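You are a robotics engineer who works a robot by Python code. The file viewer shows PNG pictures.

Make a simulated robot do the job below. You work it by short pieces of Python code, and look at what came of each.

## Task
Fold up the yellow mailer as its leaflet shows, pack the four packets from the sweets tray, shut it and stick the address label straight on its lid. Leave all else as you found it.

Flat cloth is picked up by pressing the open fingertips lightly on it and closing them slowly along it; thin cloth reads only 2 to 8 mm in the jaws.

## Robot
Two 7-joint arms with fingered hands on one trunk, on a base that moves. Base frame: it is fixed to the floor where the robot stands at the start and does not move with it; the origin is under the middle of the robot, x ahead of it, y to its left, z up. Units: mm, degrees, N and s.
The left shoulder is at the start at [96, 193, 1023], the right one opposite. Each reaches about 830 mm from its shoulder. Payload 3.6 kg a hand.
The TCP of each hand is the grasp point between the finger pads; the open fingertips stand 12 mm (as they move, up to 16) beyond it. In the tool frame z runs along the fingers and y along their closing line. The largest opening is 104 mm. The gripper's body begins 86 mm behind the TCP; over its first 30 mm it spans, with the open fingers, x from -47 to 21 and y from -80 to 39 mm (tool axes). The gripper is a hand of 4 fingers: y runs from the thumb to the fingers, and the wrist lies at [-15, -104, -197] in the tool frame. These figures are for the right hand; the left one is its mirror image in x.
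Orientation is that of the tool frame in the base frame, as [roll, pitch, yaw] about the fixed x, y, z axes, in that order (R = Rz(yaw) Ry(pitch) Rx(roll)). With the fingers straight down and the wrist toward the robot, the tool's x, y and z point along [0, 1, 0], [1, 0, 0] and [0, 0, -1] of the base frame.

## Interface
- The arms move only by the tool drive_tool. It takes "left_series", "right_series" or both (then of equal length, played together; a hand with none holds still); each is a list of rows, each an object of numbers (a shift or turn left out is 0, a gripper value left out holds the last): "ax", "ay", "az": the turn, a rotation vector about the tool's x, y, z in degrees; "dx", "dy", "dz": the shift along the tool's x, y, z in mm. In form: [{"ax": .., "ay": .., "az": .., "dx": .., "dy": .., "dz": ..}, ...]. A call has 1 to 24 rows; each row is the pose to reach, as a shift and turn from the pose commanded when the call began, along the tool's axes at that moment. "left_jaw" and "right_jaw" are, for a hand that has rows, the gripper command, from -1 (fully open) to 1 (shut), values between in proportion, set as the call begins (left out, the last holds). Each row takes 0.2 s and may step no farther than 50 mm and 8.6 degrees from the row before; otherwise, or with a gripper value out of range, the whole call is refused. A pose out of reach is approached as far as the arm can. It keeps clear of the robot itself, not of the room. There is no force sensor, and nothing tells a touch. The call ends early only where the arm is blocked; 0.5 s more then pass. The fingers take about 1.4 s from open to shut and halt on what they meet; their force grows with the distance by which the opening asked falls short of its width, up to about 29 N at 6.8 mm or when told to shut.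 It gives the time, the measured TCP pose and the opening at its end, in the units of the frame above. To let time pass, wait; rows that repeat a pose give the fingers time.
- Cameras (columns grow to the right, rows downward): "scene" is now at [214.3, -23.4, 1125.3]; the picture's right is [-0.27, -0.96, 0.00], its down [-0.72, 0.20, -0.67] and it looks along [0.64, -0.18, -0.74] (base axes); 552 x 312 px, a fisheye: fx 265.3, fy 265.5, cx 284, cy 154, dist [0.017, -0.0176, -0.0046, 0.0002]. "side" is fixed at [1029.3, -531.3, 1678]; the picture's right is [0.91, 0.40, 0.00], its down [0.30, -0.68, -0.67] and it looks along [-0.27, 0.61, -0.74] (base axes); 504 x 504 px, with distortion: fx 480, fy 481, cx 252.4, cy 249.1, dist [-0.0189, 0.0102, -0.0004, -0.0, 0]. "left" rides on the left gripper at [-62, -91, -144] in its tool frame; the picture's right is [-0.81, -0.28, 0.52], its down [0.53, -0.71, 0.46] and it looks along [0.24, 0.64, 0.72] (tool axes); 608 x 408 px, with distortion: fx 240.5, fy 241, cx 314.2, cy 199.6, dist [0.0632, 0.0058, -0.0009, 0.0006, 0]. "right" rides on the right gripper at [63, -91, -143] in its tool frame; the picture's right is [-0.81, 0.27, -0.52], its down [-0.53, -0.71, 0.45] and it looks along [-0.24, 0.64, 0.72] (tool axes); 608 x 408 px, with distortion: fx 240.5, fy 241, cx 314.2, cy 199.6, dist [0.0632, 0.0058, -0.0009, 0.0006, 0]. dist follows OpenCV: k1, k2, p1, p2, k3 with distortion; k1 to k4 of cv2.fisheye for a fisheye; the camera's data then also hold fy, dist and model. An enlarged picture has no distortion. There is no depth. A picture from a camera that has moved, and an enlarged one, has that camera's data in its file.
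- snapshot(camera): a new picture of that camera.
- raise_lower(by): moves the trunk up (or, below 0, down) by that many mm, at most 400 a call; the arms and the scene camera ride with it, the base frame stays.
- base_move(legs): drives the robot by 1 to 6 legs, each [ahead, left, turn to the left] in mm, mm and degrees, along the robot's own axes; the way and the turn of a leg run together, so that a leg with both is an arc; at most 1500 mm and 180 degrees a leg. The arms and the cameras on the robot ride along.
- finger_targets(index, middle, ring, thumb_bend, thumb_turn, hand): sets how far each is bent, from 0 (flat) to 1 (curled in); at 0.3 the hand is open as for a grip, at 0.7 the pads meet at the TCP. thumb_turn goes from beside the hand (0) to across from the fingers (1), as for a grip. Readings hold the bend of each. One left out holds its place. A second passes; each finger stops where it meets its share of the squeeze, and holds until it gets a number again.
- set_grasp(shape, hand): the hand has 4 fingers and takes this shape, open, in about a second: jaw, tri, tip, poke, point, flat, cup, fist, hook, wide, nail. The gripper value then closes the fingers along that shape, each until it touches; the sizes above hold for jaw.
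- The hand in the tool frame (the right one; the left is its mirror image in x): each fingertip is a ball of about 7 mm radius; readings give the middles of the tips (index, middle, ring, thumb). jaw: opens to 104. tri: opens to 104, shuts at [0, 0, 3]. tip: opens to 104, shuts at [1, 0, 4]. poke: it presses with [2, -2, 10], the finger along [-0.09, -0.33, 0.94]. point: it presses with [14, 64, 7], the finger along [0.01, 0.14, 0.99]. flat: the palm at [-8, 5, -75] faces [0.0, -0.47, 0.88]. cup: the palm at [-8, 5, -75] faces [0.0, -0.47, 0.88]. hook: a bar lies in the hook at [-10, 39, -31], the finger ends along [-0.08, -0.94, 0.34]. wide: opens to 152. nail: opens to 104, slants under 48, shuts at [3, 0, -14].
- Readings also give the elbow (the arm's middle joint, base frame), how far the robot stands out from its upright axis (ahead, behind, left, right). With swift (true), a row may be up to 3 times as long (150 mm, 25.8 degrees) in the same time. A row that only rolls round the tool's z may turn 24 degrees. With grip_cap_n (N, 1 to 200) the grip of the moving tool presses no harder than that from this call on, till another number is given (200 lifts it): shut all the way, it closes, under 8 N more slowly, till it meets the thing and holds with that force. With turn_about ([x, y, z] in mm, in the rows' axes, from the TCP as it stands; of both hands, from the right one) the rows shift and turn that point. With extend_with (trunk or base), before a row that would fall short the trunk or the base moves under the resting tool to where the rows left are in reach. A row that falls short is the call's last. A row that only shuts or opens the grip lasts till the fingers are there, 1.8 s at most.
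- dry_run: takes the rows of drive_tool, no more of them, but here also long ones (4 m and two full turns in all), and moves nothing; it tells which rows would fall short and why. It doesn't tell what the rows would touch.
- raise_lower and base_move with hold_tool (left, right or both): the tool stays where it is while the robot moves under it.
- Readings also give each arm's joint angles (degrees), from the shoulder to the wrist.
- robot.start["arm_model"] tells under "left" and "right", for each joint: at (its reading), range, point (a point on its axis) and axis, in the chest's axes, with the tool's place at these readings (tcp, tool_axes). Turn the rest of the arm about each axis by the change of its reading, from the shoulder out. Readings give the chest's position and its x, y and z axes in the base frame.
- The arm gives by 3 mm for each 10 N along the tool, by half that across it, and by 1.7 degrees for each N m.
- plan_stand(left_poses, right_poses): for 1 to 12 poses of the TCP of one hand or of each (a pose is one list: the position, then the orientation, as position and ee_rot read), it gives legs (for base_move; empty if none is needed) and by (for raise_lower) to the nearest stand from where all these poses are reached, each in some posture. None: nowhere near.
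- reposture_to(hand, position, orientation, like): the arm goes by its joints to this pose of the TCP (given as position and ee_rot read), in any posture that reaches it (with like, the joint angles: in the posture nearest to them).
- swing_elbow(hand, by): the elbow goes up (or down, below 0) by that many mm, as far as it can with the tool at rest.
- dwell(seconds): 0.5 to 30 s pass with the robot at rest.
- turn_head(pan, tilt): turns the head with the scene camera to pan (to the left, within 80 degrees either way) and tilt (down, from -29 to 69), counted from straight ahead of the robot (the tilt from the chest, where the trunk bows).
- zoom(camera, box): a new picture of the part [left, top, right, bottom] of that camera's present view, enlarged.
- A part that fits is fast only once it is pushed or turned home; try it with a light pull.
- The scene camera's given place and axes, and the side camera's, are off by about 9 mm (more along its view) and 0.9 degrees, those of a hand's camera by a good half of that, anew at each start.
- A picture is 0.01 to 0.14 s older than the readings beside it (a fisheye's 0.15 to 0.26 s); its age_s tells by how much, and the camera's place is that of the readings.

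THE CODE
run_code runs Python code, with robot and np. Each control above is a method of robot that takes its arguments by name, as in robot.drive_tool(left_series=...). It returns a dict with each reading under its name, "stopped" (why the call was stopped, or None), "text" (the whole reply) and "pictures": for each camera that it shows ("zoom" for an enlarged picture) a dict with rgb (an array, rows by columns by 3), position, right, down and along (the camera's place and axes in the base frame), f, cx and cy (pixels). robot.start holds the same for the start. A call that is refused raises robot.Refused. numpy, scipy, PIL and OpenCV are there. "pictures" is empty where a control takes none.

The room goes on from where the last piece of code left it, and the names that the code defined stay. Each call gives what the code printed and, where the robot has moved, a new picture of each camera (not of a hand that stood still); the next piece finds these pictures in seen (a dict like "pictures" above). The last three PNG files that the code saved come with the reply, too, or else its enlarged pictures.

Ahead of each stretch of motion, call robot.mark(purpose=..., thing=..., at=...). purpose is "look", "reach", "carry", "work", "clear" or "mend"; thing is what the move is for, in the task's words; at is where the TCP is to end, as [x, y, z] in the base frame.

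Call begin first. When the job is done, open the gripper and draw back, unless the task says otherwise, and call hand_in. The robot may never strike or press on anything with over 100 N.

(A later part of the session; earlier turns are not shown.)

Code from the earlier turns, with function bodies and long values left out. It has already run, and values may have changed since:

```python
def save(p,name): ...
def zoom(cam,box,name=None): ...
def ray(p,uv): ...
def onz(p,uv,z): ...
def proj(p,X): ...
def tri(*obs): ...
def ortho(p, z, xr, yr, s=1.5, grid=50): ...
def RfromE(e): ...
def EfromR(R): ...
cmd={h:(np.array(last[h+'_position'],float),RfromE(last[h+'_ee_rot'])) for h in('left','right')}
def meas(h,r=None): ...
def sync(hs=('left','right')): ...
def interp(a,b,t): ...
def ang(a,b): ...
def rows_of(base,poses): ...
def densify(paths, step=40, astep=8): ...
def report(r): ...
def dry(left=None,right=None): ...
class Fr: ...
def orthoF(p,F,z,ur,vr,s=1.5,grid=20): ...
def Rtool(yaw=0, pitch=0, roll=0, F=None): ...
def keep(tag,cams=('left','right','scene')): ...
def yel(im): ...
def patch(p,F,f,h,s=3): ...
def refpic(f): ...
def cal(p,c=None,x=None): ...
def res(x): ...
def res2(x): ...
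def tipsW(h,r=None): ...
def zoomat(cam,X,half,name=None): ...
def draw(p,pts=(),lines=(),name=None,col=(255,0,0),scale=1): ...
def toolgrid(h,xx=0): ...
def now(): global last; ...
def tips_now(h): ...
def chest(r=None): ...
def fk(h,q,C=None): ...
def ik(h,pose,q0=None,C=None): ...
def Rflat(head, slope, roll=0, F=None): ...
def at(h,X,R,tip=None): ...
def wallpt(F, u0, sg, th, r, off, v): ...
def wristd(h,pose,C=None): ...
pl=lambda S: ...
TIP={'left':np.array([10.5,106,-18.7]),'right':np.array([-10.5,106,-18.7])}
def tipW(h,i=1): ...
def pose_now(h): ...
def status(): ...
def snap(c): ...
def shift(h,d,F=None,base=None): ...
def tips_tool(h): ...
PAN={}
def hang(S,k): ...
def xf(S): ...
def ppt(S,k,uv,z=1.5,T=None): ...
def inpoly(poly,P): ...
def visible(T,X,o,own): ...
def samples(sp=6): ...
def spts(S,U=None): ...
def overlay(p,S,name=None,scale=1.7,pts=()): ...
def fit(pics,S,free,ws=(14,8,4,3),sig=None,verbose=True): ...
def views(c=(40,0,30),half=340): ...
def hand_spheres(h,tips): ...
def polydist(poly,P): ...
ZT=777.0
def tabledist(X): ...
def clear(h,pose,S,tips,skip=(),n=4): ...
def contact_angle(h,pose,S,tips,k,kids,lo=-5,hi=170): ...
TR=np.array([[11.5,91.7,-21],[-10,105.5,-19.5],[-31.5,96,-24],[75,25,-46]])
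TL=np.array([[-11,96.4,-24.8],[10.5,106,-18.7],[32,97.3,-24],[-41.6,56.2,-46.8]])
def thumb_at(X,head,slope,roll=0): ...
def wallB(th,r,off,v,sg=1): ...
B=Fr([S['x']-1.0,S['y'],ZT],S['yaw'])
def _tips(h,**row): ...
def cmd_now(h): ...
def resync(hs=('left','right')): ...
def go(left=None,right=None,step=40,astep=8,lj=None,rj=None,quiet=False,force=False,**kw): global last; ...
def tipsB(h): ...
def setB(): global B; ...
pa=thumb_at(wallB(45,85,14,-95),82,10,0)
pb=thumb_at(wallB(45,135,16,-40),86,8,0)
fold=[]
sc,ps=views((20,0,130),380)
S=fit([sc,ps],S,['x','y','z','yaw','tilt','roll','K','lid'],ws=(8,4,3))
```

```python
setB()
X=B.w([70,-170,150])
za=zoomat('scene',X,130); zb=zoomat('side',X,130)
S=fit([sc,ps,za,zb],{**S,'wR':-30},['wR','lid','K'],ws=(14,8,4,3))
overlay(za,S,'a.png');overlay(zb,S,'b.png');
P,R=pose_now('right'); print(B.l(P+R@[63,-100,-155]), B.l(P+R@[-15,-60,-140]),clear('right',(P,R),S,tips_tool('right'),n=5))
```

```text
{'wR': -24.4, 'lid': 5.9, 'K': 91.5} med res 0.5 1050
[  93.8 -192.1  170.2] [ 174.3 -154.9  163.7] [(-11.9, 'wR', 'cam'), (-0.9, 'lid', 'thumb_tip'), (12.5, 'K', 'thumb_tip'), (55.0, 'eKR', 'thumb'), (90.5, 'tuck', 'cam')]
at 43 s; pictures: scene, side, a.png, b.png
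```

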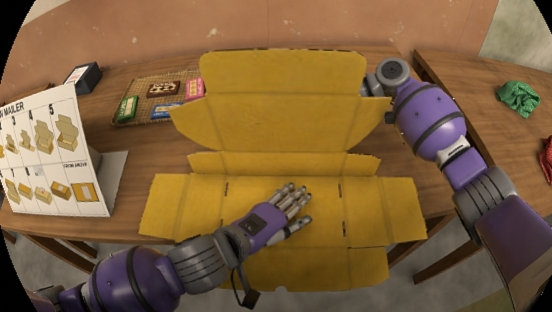

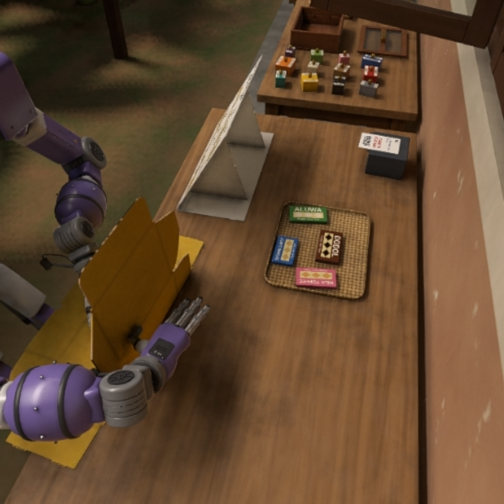

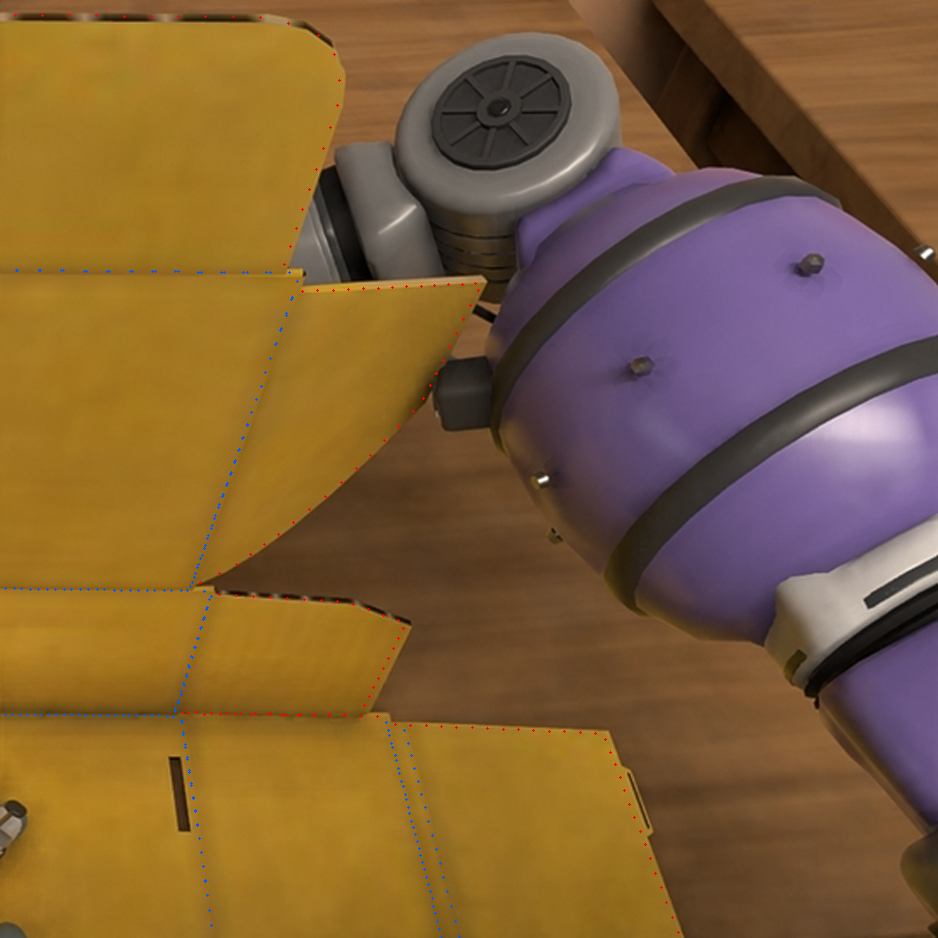

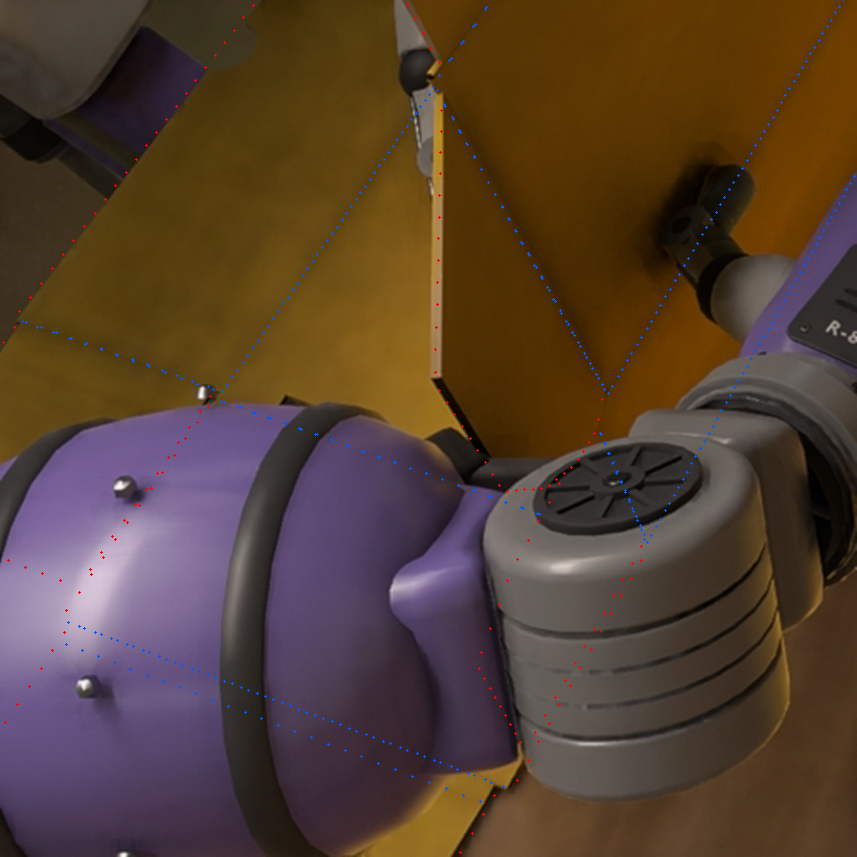

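```python
_hs=hand_spheres
def clear(h,pose,S,tips,skip=(),n=4,arm=False):
    N,C,r=_hs(h,tips); X=C@pose[1].T+pose[0]; T=xf(S); res=[]
    if arm:
        q,e=ik(h,pose); pts=fk(h,q)[2]; w,el=pts[5],pts[3]; d=(el-w)/np.linalg.norm(el-w)
        X=np.vstack([X,[w+d*s for s in(75,110,145,200,260)]]); r=np.r_[r,55,66,60,45,50]; N=np.r_[N,['forearm']*5]
    for k in list(PAN)+['table']:
        if k in skip: continue
        d=(tabledist(X) if k=='table' else polydist(PAN[k][3],(X-T[k][1])@T[k][0]))-r; j=d.argmin(); res.append((round(float(d[j]),1),k,str(N[j])))
    return sorted(res)[:n]
S.update(z=ZT,tilt=0,roll=0); setB()
print(clear('right',pose_now('right'),S,tips_tool('right'),arm=True))
pa=shift('right',[3,-40,-5],B); pb=thumb_at(wallB(72,105,10,-62),97,11,0)
for p_,th in((pa,88),(pb,72),(pb,66)): print(clear('right',p_,{**S,'K':th,'lid':0,'wR':0},TR,arm=True),wristd('right',p_)[1])
```

```text
[(-14.6, 'wR', 'cam'), (0.9, 'lid', 'thumb_tip'), (11.3, 'K', 'thumb_tip'), (54.7, 'eKR', 'thumb')]
[(-3.6, 'lid', 'thumb_tip'), (11.3, 'wR', 'cam'), (20.8, 'K', 'thumb_tip'), (36.2, 'eKR', 'thumb')] 546.3613250949263
[(-21.0, 'wR', 'forearm'), (-0.0, 'lid', 'thumb_tip'), (13.7, 'K', 'thumb_tip'), (44.6, 'eKR', 'thumb')] 601.1836983728283
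[(-14.6, 'wR', 'forearm'), (-9.0, 'lid', 'thumb_tip'), (12.0, 'K', 'thumb_tip'), (41.4, 'eKR', 'thumb')] 601.1836983728283
at 43 s; pictures: scene, side
```

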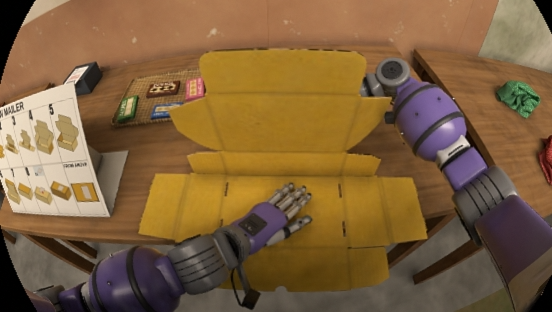

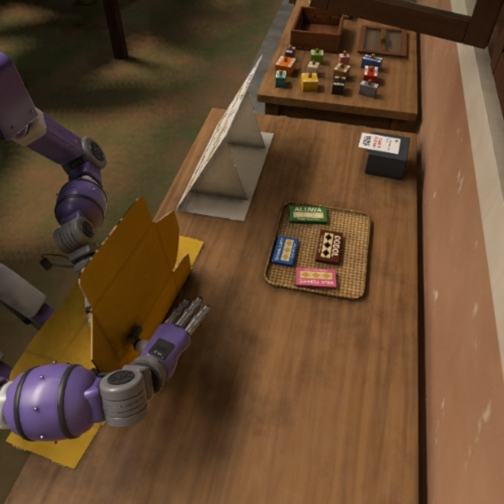

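```python
def checked(h,poses,states,tips,allow=('thumb_tip','index_tip','middle_tip','ring_tip'),lim=-1,arm=True,show=True):
    ok=True
    for p_,st_ in zip(poses,states):
        c=clear(h,p_,{**S,**st_},tips,arm=arm,n=6); bad=[x for x in c if x[0]<lim and x[2] not in allow]
        if show: print(st_,c[:4],round(wristd(h,p_)[1]))
        if bad: ok=False; print('  !!',bad)
    if not ok: raise RuntimeError('clearance')
fold=[thumb_at(wallB(th,r_,10,v),94,11,ro) for th,r_,v,ro in((87,112,-50,6),(100,112,-46,4),(112,112,-44,2),(122,112,-44,0))]
sts=[dict(K=k,lid=l,wR=0) for k,l in((85,2),(97,5),(109,5),(119,6))]
checked('right',fold,sts,TR)
print(clear('left',pose_now('left'),{**S,'K':122,'lid':8},TL,arm=True))
robot.mark(purpose="work", thing="yellow mailer back wall", at=list(fold[-1][0]))
go(right=fold,step=10,astep=4); status(); print(tipsB('right'))
sc,ps=views((0,0,130),330)
S=fit([sc,ps],{**S,'K':117,'lid':5,'wR':0},['x','y','yaw','K'],ws=(25,14,8))
S=fit([sc,ps],S,['x','y','yaw','K','lid','wR','tuck'],ws=(14,8,4,3))
overlay(sc,S,'a.png');overlay(ps,S,'b.png');
```

```text
{'K': 85, 'lid': 2, 'wR': 0} [(-15.4, 'wR', 'forearm'), (-2.9, 'lid', 'thumb_tip'), (19.4, 'K', 'thumb_tip'), (48.2, 'eKR', 'thumb')] 572
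  !! [(-15.4, 'wR', 'forearm')]
{'K': 97, 'lid': 5, 'wR': 0} [(-3.9, 'wR', 'forearm'), (-3.4, 'lid', 'thumb_tip'), (19.2, 'K', 'thumb_tip'), (46.7, 'eKR', 'thumb')] 545
  !! [(-3.9, 'wR', 'forearm')]
{'K': 109, 'lid': 5, 'wR': 0} [(-3.4, 'lid', 'thumb_tip'), (9.0, 'wR', 'forearm'), (19.2, 'K', 'thumb_tip'), (45.1, 'eKR', 'thumb')] 522
{'K': 119, 'lid': 6, 'wR': 0} [(-2.9, 'lid', 'thumb_tip'), (18.1, 'K', 'thumb'), (21.9, 'wR', 'forearm'), (42.8, 'eKR', 'thumb')] 504
Traceback (most recent call last):
  File "code46", line 10, in <module>
    checked('right',fold,sts,TR)
    ~~~~~~~^^^^^^^^^^^^^^^^^^^^^
  File "code46", line 7, in checked
    if not ok: raise RuntimeError('clearance')
               ^^^^^^^^^^^^^^^^^^^^^^^^^^^^^^^
RuntimeError: clearance
at 43 s; pictures: none, as the robot has not moved
```

```python
print(clear('right',pose_now('right'),{**S,'wR':0},tips_tool('right'),arm=True))
for hd,dv in((86,0),(86,-12),(90,-12)):
    fold=[thumb_at(wallB(th,r_,10,v+dv),hd,sl,ro) for th,r_,v,ro,sl in((88,108,-52,6,10),(100,110,-46,4,10),(112,112,-40,2,10),(122,112,-36,0,10))]
    try: checked('right',fold,sts,TR)
    except RuntimeError: pass
    q,e=ik('right',fold[0]); print(B.l(fk('right',q)[2][[3,5]]))
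```

```text
[(-6.9, 'wR', 'forearm'), (0.9, 'lid', 'thumb_tip'), (11.3, 'K', 'thumb_tip'), (54.7, 'eKR', 'thumb')]
{'K': 85, 'lid': 2, 'wR': 0} [(-5.6, 'wR', 'cam'), (-4.8, 'lid', 'thumb_tip'), (15.3, 'K', 'thumb_tip'), (37.2, 'eKR', 'thumb')] 550
  !! [(-5.6, 'wR', 'cam')]
{'K': 97, 'lid': 5, 'wR': 0} [(-3.4, 'lid', 'thumb_tip'), (0.5, 'wR', 'cam'), (17.2, 'K', 'thumb_tip'), (39.5, 'eKR', 'thumb')] 524
{'K': 109, 'lid': 5, 'wR': 0} [(-3.4, 'lid', 'thumb_tip'), (8.3, 'wR', 'cam'), (18.9, 'K', 'thumb'), (42.0, 'eKR', 'thumb')] 500
{'K': 119, 'lid': 6, 'wR': 0} [(-2.9, 'lid', 'thumb_tip'), (16.3, 'wR', 'cam'), (17.9, 'K', 'thumb'), (42.7, 'eKR', 'thumb')] 483
[[-103.2 -304.2  201.4]
 [ 178.1 -236.6  191.3]]
{'K': 85, 'lid': 2, 'wR': 0} [(-4.8, 'lid', 'thumb_tip'), (5.7, 'wR', 'cam'), (15.3, 'K', 'thumb_tip'), (32.7, 'eKR', 'thumb')] 551
{'K': 97, 'lid': 5, 'wR': 0} [(-3.4, 'lid', 'thumb_tip'), (7.0, 'wR', 'cam'), (17.2, 'K', 'thumb_tip'), (33.7, 'eKR', 'thumb')] 525
{'K': 109, 'lid': 5, 'wR': 0} [(-3.4, 'lid', 'thumb_tip'), (11.1, 'wR', 'cam'), (18.9, 'K', 'thumb'), (35.0, 'eKR', 'thumb')] 501
{'K': 119, 'lid': 6, 'wR': 0} [(-2.9, 'lid', 'thumb_tip'), (17.5, 'wR', 'cam'), (17.9, 'K', 'thumb'), (35.0, 'eKR', 'thumb')] 484
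[[-104.7 -309.5  202.7]
 [ 178.1 -248.6  191.3]]
{'K': 85, 'lid': 2, 'wR': 0} [(-4.8, 'lid', 'thumb_tip'), (7.3, 'wR', 'forearm'), (15.3, 'K', 'thumb_tip'), (35.5, 'eKR', 'thumb')] 562
{'K': 97, 'lid': 5, 'wR': 0} [(-3.4, 'lid', 'thumb_tip'), (10.5, 'wR', 'forearm'), (17.2, 'K', 'thumb_tip'), (36.3, 'eKR', 'thumb')] 537
{'K': 109, 'lid': 5, 'wR': 0} [(-3.4, 'lid', 'thumb_tip'), (16.5, 'wR', 'forearm'), (19.0, 'K', 'thumb'), (37.3, 'eKR', 'thumb')] 512
{'K': 119, 'lid': 6, 'wR': 0} [(-2.9, 'lid', 'thumb_tip'), (17.8, 'K', 'thumb'), (24.4, 'wR', 'forearm'), (37.2, 'eKR', 'thumb')] 495
[[ -93.  -296.5  210.8]
 [ 190.7 -242.3  191.3]]
at 43 s; pictures: scene, side
```

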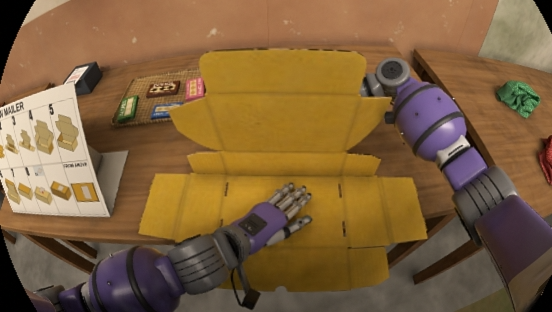

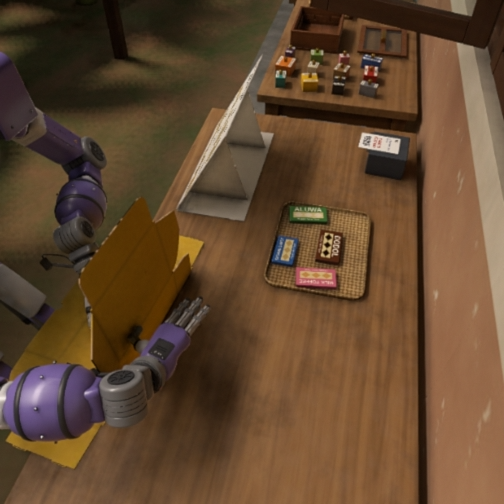

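```python
fold=[thumb_at(wallB(th,r_,10,v),88,10,ro) for th,r_,v,ro in((88,108,-64,6),(100,110,-58,4),(112,112,-52,2),(122,112,-48,0))]
checked('right',fold,sts,TR,show=False)
print(clear('left',pose_now('left'),{**S,'K':122,'lid':8},TL,arm=True))
robot.mark(purpose="work", thing="yellow mailer back wall", at=list(fold[-1][0]))
go(right=fold,step=10,astep=4); status(); print(tipsB('right'))
sc,ps=views((0,0,130),330)
S=fit([sc,ps],{**S,'K':117,'lid':5,'wR':0},['x','y','yaw','K'],ws=(25,14,8))
S=fit([sc,ps],S,['x','y','yaw','K','lid','wR','tuck'],ws=(14,8,4,3))
overlay(sc,S,'a.png');overlay(ps,S,'b.png');
```

```text
[(-1.4, 'base', 'middle_tip'), (1.6, 'table', 'middle_tip'), (14.0, 'K', 'ring_tip'), (26.0, 'F', 'thumb')]
t=45.6 stopped=None
 left: [ 483.3 -102.   743.9] rot [166.6  -0.2  57.2] err [ 2.  -1.   6.5] 2.4deg w=0.1 q=[ 37.  39. -57. 126.   1. -52.  35.] elbow [207. 234. 911.]
 right: [ 638.  -156.4  828.7] rot [ 158.1   -0.3 -177.5] err [ 0.9 -1.   1.9] 0.3deg w=89.4 q=[ 65.  31. -37.  82.  97. -69. -67.] elbow [ 405. -459.  956.]
 TEXT: ["right joints allow a turn about the tool's z of: [140.0, -120.0]"]
left pos [ 483.3 -101.3  742.9] err [ 2.  -0.3  5.4] rot err [-1.2 -2.2  0.1] tip err [0.5 0.7 9.9]
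right pos [ 637.1 -155.4  827.5] err [ 0.1 -0.   0.8] rot err [-0.1  0.5  0.1] tip err [0.4 0.  0.6]
[[ 96.5  22.7 105.8]
 [118.5  34.1 107.6]
 [140.7  23.4 108.4]
 [ 34.2 -60.9 111.4]]
{'x': 528.3, 'y': -105.6, 'yaw': 4.4, 'K': 117.1} med res 0.98 773
{'x': 528.3, 'y': -105.7, 'yaw': 4.3, 'K': 118.0, 'lid': 4.2, 'wR': -5.5, 'tuck': -1.3} med res 0.53 738
at 46 s; pictures: scene, right, side, a.png, b.png
```

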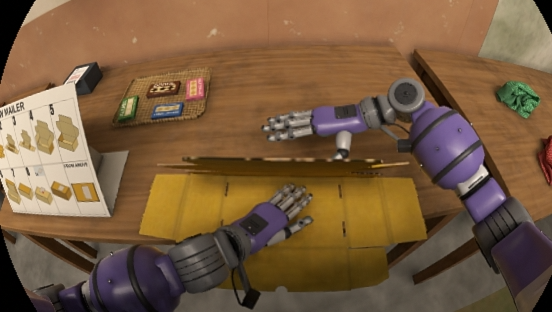

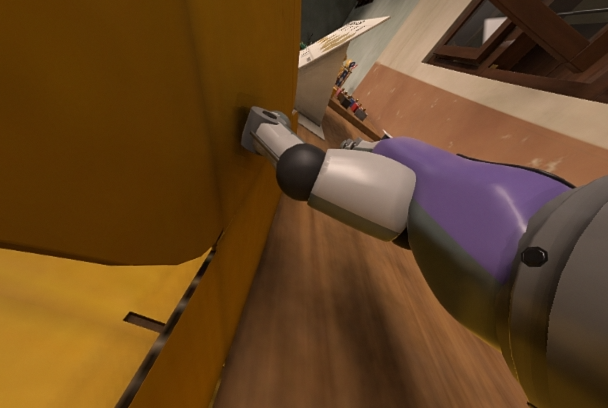

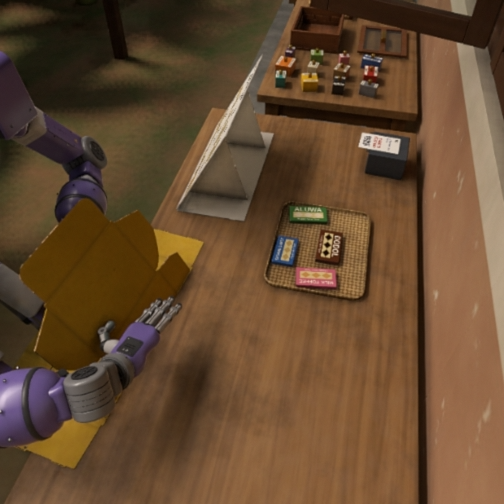

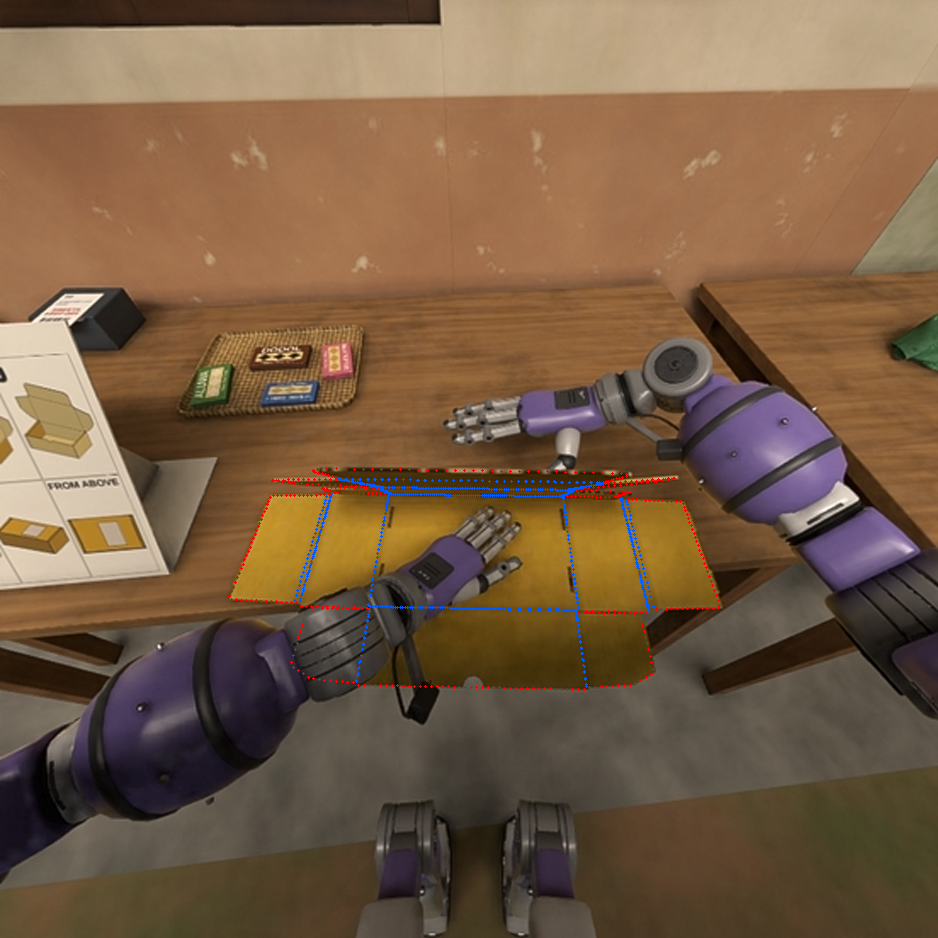

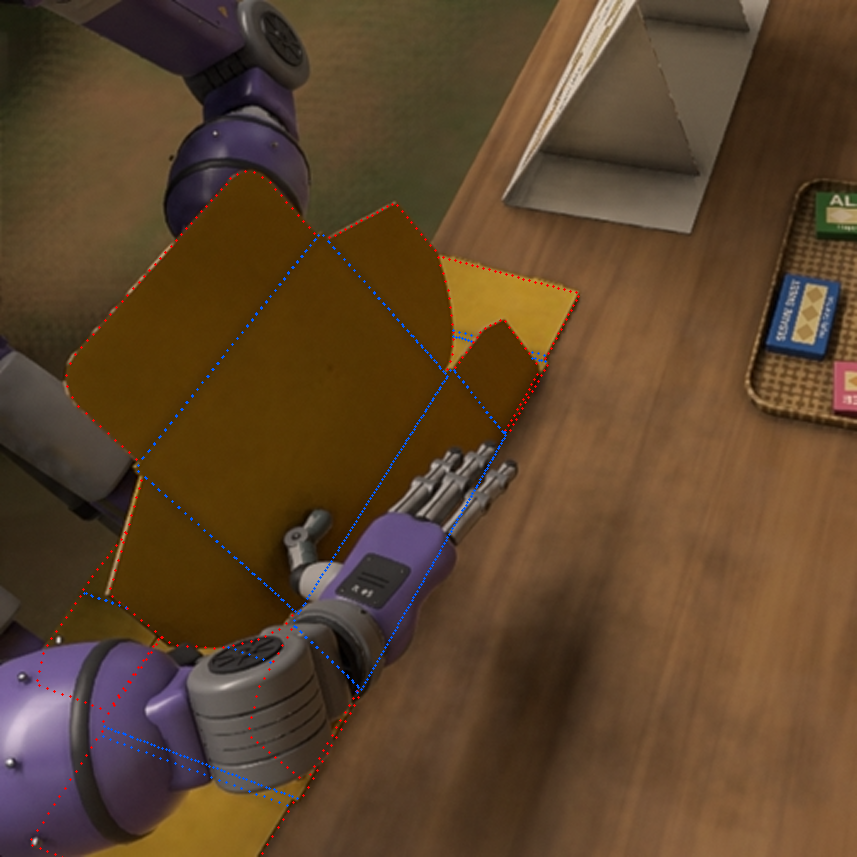

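```python
setB()
back=[thumb_at(wallB(th,r_,10,v),88,10,ro) for th,r_,v,ro in((104,112,-54,2),(86,108,-72,5))]
checked('right',back,[dict(K=102,lid=2),dict(K=86,lid=0)],TR)
robot.mark(purpose="clear", thing="yellow mailer back wall", at=list(back[-1][0]))
go(right=back,step=14,astep=4); print(tipsB('right'))
sc,ps=views((20,0,130),330)
S=fit([sc,ps],{**S,'K':95,'lid':0},['x','y','yaw','K'],ws=(25,14,8))
S=fit([sc,ps],S,['x','y','yaw','K','lid','wR','tuck'],ws=(14,8,4,3))
overlay(sc,S,'a.png');overlay(ps,S,'b.png');
```

```text
{'K': 102, 'lid': 2} [(-2.9, 'lid', 'thumb_tip'), (4.0, 'wR', 'cam'), (19.4, 'K', 'thumb_tip'), (38.5, 'eKR', 'thumb')] 522
{'K': 86, 'lid': 0} [(-0.0, 'lid', 'thumb_tip'), (13.9, 'wR', 'cam'), (16.5, 'K', 'thumb_tip'), (33.7, 'eKR', 'thumb')] 561
t=47.6 stopped=None
 left: [ 483.2 -102.2  743.9] rot [166.6  -0.2  57.2] err [ 1.9 -1.2  6.5] 2.4deg w=0.1 q=[ 37.  39. -57. 126.   1. -52.  35.] elbow [207. 234. 911.]
 right: [ 701.7 -175.7  827.7] rot [ 158.1   -4.8 -178.3] err [-0.9 -1.4  0.4] 0.3deg w=87.8 q=[ 77.  23. -37.  55. 100. -78. -76.] elbow [ 455. -416.  988.]
 TEXT: ["right joints allow a turn about the tool's z of: [220.0, -20.0]"]
[[164.1  -2.3 105.9]
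 [186.9   8.2 106.9]
 [208.2  -2.3 104.9]
 [105.  -87.3 108.1]]
{'x': 527.9, 'y': -107.0, 'yaw': 4.2, 'K': 84.9} med res 0.78 888
{'x': 527.5, 'y': -107.3, 'yaw': 4.2, 'K': 83.9, 'lid': 0.6, 'wR': -4.9, 'tuck': 1.3} med res 0.52 871
at 48 s; pictures: scene, right, side, a.png, b.png
```

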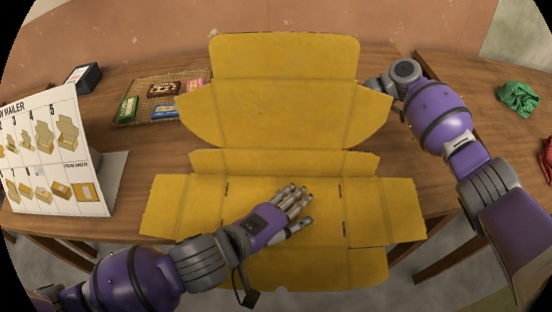

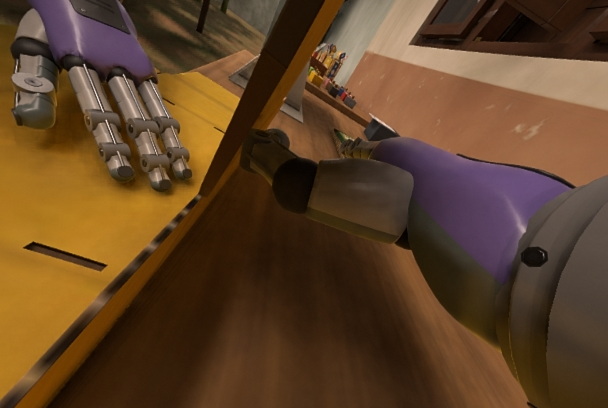

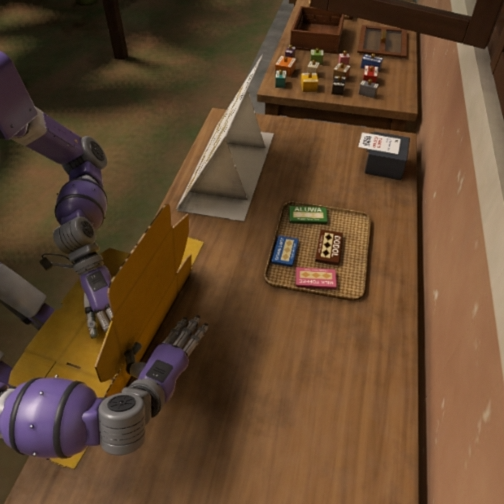

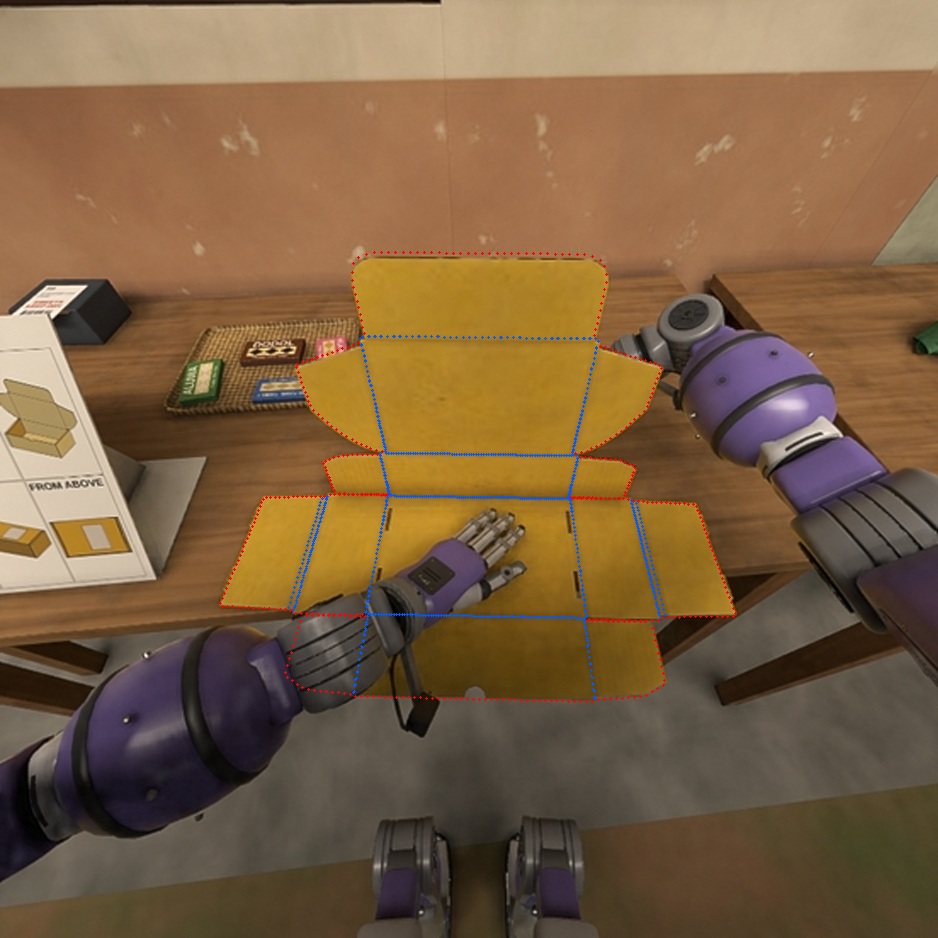

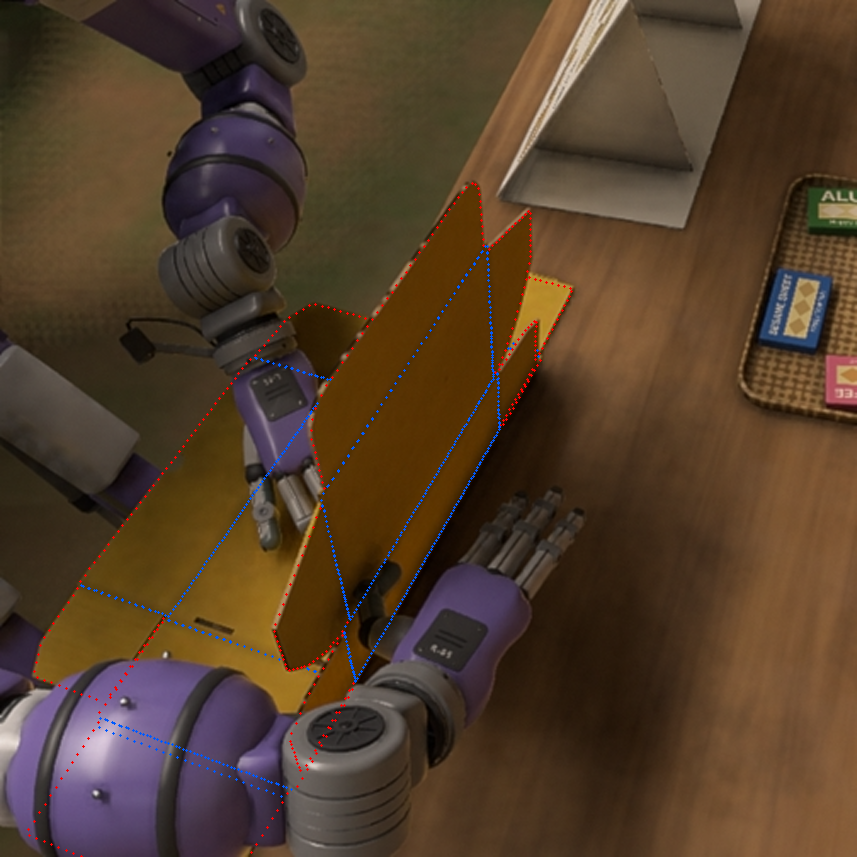

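```python
setB()
back=[thumb_at(wallB(th,r_,10,v),hd,10,ro) for th,r_,v,ro,hd in((76,95,-92,5,84),(62,80,-104,4,78))]
checked('right',back,[dict(K=76,lid=0),dict(K=62,lid=0)],TR)
go(right=back,step=14,astep=4); print(tipsB('right'))
sc,ps=views((40,0,130),330)
S=fit([sc,ps],{**S,'K':70,'lid':0},['x','y','yaw','K'],ws=(25,14,8))
S=fit([sc,ps],S,['x','y','yaw','K','lid','wR','tuck'],ws=(14,8,4,3))
print(clear('right',pose_now('right'),S,tips_tool('right')), tips_tool('right'))
overlay(sc,S,'a.png');
```

```text
{'K': 76, 'lid': 0} [(0.0, 'lid', 'thumb_tip'), (5.1, 'wR', 'thumb'), (5.2, 'K', 'thumb_tip'), (14.1, 'eKR', 'thumb')] 572
{'K': 62, 'lid': 0} [(-0.0, 'K', 'thumb_tip'), (0.6, 'lid', 'thumb_tip'), (1.9, 'wR', 'thumb'), (2.1, 'eKR', 'thumb')] 577
t=49.4 stopped=None
 left: [ 482.9 -102.   743.8] rot [166.6  -0.2  57.2] err [ 1.6 -1.   6.4] 2.4deg w=0.1 q=[ 37.  39. -57. 126.   1. -52.  35.] elbow [207. 234. 911.]
 right: [ 729.3 -218.5  787.7] rot [158.1  -3.8 171.7] err [-2.7 -0.4  0.3] 0.3deg w=87.9 q=[ 75.  24. -34.  47.  99. -73. -82.] elbow [ 446. -424.  979.]
 TEXT: ["right joints allow a turn about the tool's z of: [200.0, -10.0]"]
[[ 202.8  -46.1   65.1]
 [ 226.3  -39.7   66. ]
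 [ 245.4  -54.    65. ]
 [ 130.7 -120.4   66.3]]
{'x': 527.5, 'y': -107.3, 'yaw': 4.2, 'K': 72.8} med res 0.71 1004
{'x': 527.5, 'y': -107.3, 'yaw': 4.2, 'K': 73.5, 'lid': -1.7, 'wR': -4.5, 'tuck': 4.0} med res 0.51 936
[(16.1, 'eKR', 'thumb'), (16.2, 'K', 'thumb'), (17.1, 'wR', 'thumb'), (18.4, 'lid', 'thumb')] [[ 11.7  94.6 -21.1]
 [ -9.7 106.  -19.1]
 [-31.5  97.  -23.3]
 [ 66.2  11.9 -51.5]]
at 49 s; pictures: scene, right, side, a.png
```

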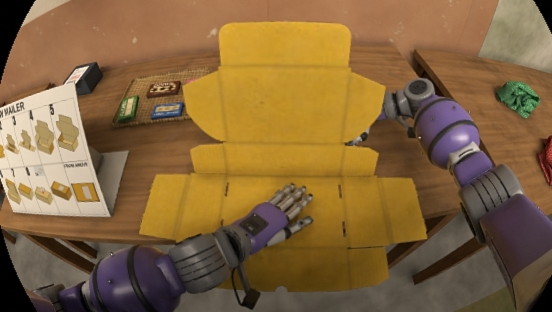

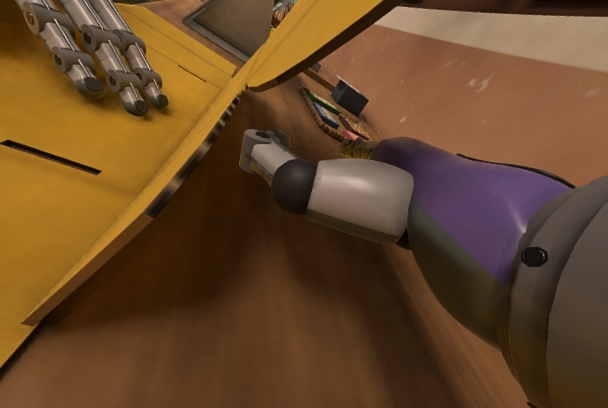

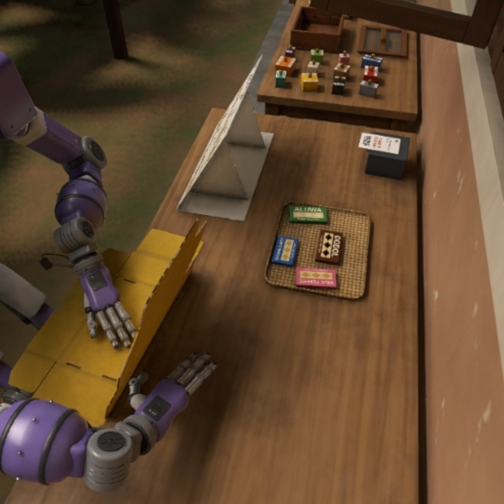

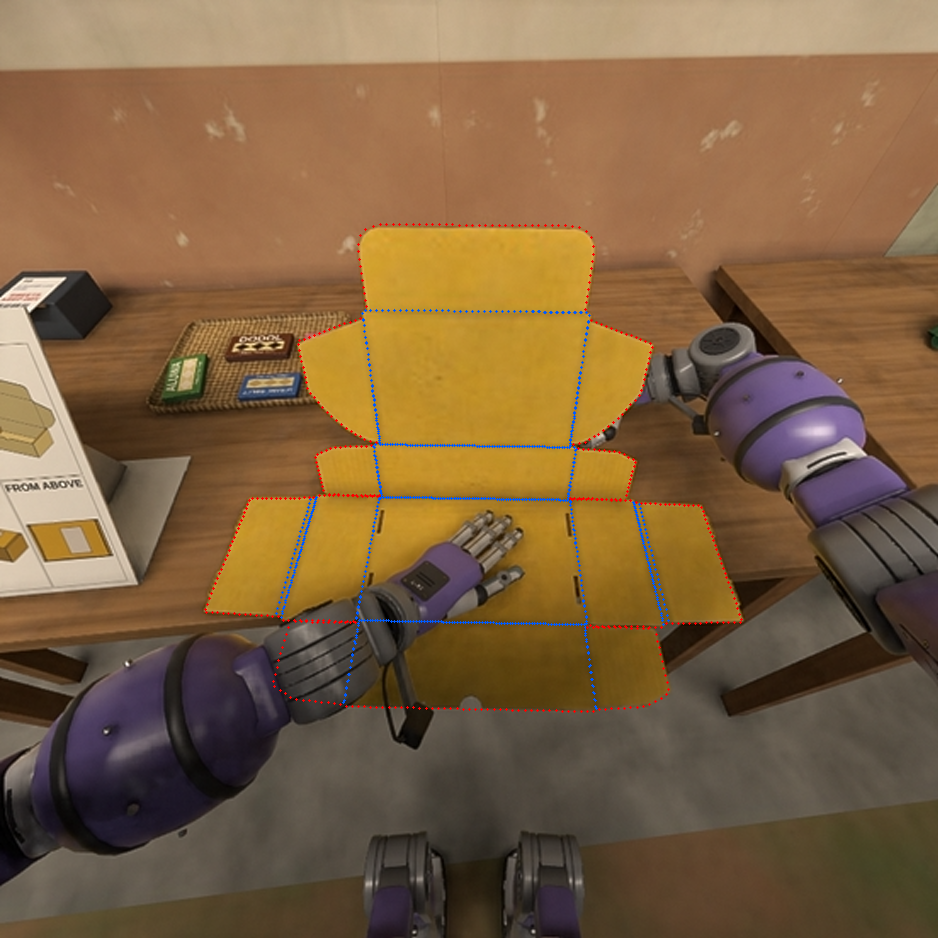

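```python
setB()
def pivot(h,R,tip=None,d=(0,0,0)):
    t=TIP[h] if tip is None else np.array(tip,float); return at(h,cmd[h][0]+cmd[h][1]@t+B.R@np.array(d,float),R,t)
Bh=Fr(B.o,5.3)
l2=pivot('left',Rflat(-36,14,0,Bh),d=(0,0,1))
print(clear('left',(l2[0]+[0,0,10],l2[1]),{**S,'K':140,'lid':4,'tuck':2},TL,arm=True,n=6))
fold=[thumb_at(wallB(th,r_,10,v),hd,10,ro) for th,r_,v,ro,hd in((80,96,-88,5,85),(100,104,-62,4,88),(122,102,-50,0,88),(134,100,-46,-4,88),(143,98,-46,-6,88))]
checked('right',fold,[dict(K=k,lid=l) for k,l in((78,0),(97,3),(118,4),(130,4),(139,4))],TR)
robot.mark(purpose="work", thing="yellow mailer back wall", at=list(fold[-1][0]))
lc=cmd['left']
go(left=[lc,lc,l2,l2,l2],right=fold,step=[20,18,14,10,8],astep=4); status(); print(tipsB('right'),tipsB('left'))
sc,ps=views((-20,0,90),330)
S=fit([sc,ps],{**S,'K':138,'lid':4,'tuck':1},['x','y','yaw','K'],ws=(25,14,8))
S=fit([sc,ps],S,['x','y','yaw','K','lid','tuck'],ws=(14,8,4,3))
overlay(sc,S,'a.png');overlay(ps,S,'b.png');
```

```text
[(-0.5, 'base', 'middle_tip'), (2.5, 'table', 'middle_tip'), (5.9, 'K', 'ring_tip'), (10.2, 'tuck', 'wrist'), (11.4, 'lid', 'wrist'), (13.6, 'wL', 'wrist')]
{'K': 78, 'lid': 0} [(-3.4, 'lid', 'thumb_tip'), (3.8, 'wR', 'thumb'), (4.4, 'K', 'thumb_tip'), (15.3, 'eKR', 'thumb')] 568
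{'K': 97, 'lid': 3} [(-4.4, 'lid', 'thumb_tip'), (8.2, 'wR', 'cam'), (11.4, 'K', 'thumb_tip'), (30.1, 'eKR', 'thumb')] 535
{'K': 118, 'lid': 4} [(-5.8, 'lid', 'thumb_tip'), (8.6, 'K', 'thumb'), (14.1, 'wR', 'cam'), (30.2, 'eKR', 'thumb')] 499
{'K': 130, 'lid': 4} [(-5.8, 'lid', 'thumb_tip'), (6.0, 'K', 'thumb'), (20.6, 'wR', 'cam'), (31.2, 'eKR', 'thumb')] 482
{'K': 139, 'lid': 4} [(-5.8, 'lid', 'thumb_tip'), (3.6, 'K', 'thumb'), (24.3, 'wR', 'thumb'), (29.8, 'eKR', 'thumb')] 475
t=52.5 stopped=None
 left: [ 486.3 -107.   732.4] rot [159.9  -0.1  59.3] err [1.9 0.1 5.9] 2.1deg w=0.1 q=[ 30.  37. -55. 123. -11. -42.  39.] elbow [181. 220. 899.]
 right: [ 620.3 -155.6  804.1] rot [ 158.     5.1 -176.6] err [ 0.2 -1.7  2.6] 0.8deg w=87.0 q=[ 60.  32. -36.  87.  95. -65. -72.] elbow [ 384. -467.  939.]
 TEXT: ["left joints allow a turn about the tool's z of: [80.0, -60.0]", "right joints allow a turn about the tool's z of: [170.0, -130.0]"]
left pos [ 485.8 -106.7  731.4] err [1.4 0.4 4.9] rot err [-1.  -2.   0.1] tip err [-0.4  1.5  8.6]
right pos [ 621.4 -155.3  804.1] err [ 1.3 -1.4  2.6] rot err [0.1 1.1 0.2] tip err [ 2.2 -1.5  2.7]
[[ 74.6  24.3  81.1]
 [ 96.6  35.8  85.7]
 [118.   26.3  87.3]
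 [ 19.3 -62.   78. ]] [[ 19.1 -53.7  12.2]
 [ 40.2 -40.3   9.6]
 [ 45.9 -16.6  10.3]
 [-35.  -50.7  17.3]]
{'x': 527.7, 'y': -107.0, 'yaw': 4.3, 'K': 137.6} med res 0.6 796
{'x': 527.8, 'y': -107.0, 'yaw': 4.3, 'K': 137.3, 'lid': 4.4, 'tuck': 1.2} med res 0.48 776
at 52 s; pictures: scene, right, left, side, a.png, b.png
```

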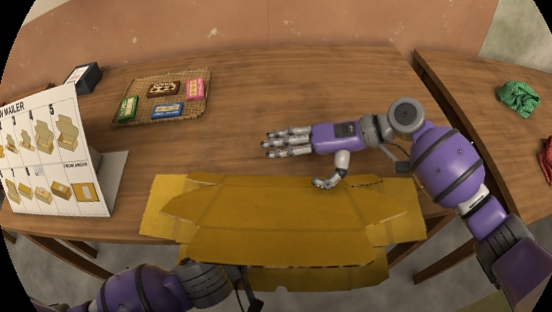

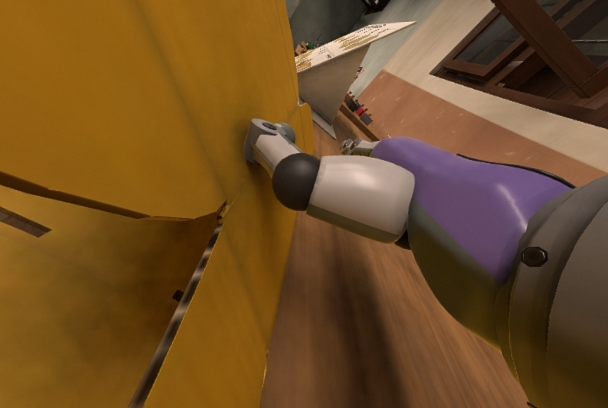

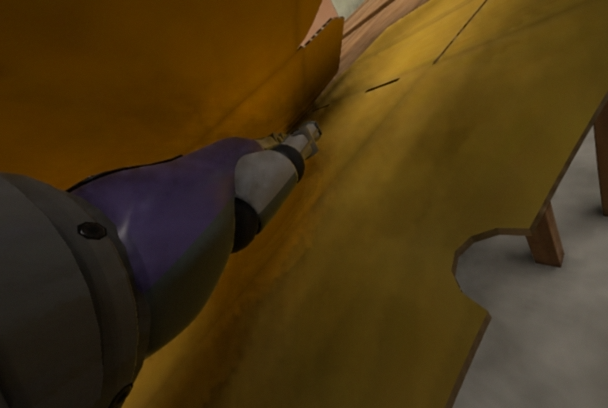

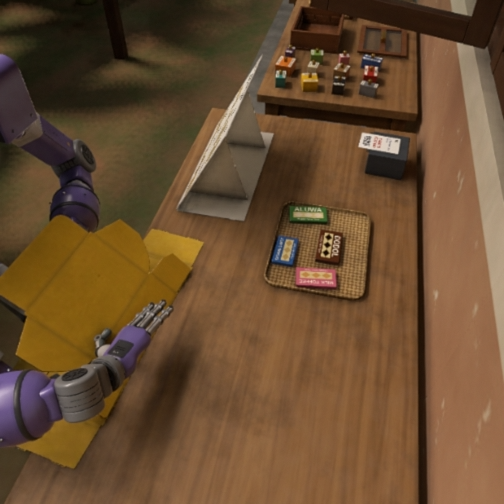

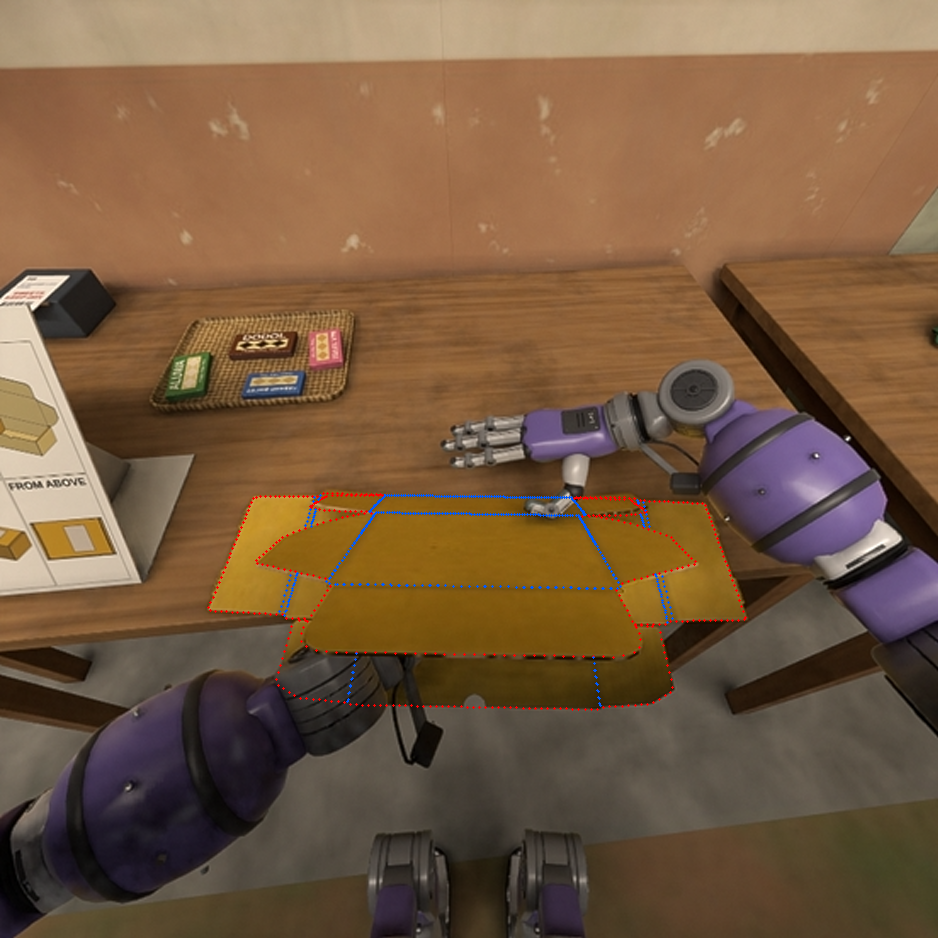

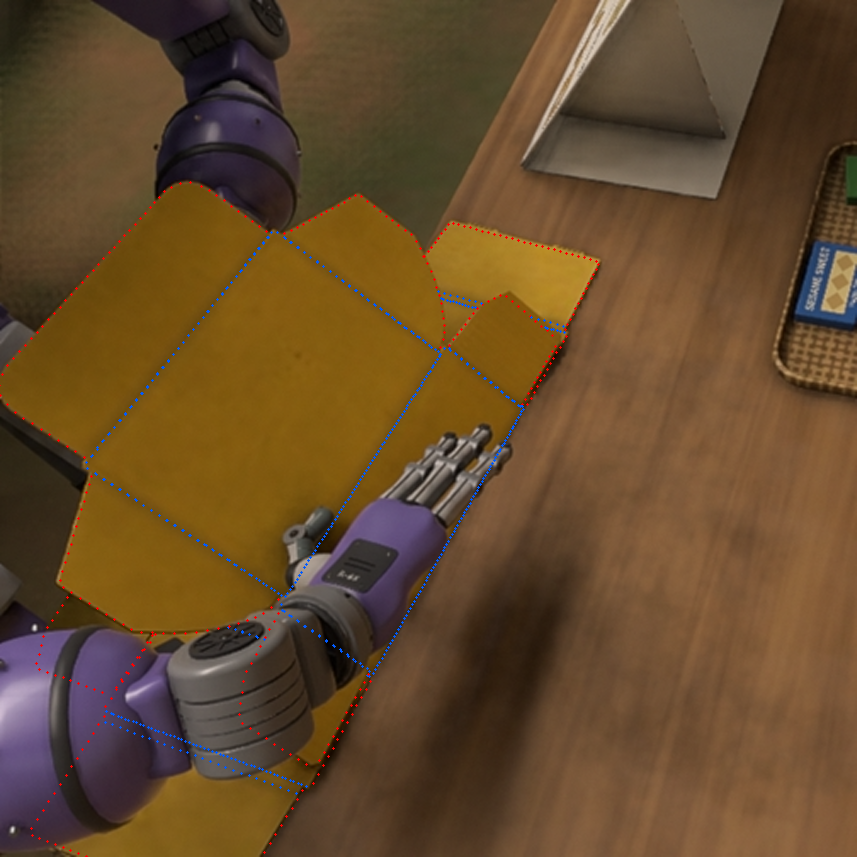

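```python
f2=thumb_at(wallB(146,98,10,-46),88,10,-6)
back=[thumb_at(wallB(th,r_,10,v),hd,10,ro) for th,r_,v,ro,hd in((124,102,-52,0,88),(102,104,-64,4,88),(80,96,-92,5,85))]
go(right=[f2,f2,f2],step=8,quiet=True)
robot.mark(purpose="clear", thing="yellow mailer back wall", at=list(back[-1][0]))
go(right=back,step=14,astep=4); print(tipsB('right'))
sc,ps=views((20,0,130),330)
S=fit([sc,ps],{**S,'K':90,'lid':0},['x','y','yaw','K'],ws=(25,14,8))
S=fit([sc,ps],S,['x','y','yaw','K','lid','wR','tuck'],ws=(14,8,4,3))
overlay(sc,S,'a.png');
```

```text
t=55.7 stopped=None
 left: [ 486.2 -107.   732.1] rot [159.9  -0.1  59.3] err [1.8 0.1 5.6] 2.1deg w=0.1 q=[ 30.  37. -55. 123. -10. -42.  39.] elbow [181. 220. 899.]
 right: [ 711.3 -199.   813.9] rot [157.7  -4.8 178.5] err [-0.6  0.1  0.9] 0.4deg w=87.8 q=[ 77.  24. -35.  52. 100. -78. -79.] elbow [ 450. -424.  986.]
 TEXT: ["right joints allow a turn about the tool's z of: [210.0, -20.0]"]
[[ 178.1  -27.1   95.3]
 [ 200.9  -16.6   95.4]
 [ 222.1  -29.2   94.2]
 [ 116.3 -107.9   99.9]]
{'x': 528.2, 'y': -107.2, 'yaw': 4.2, 'K': 100.7} med res 0.57 906
{'x': 528.0, 'y': -107.1, 'yaw': 4.2, 'K': 100.2, 'lid': 0.3, 'wR': -3.5, 'tuck': 2.1} med res 0.5 893
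at 56 s; pictures: scene, right, side, a.png
```

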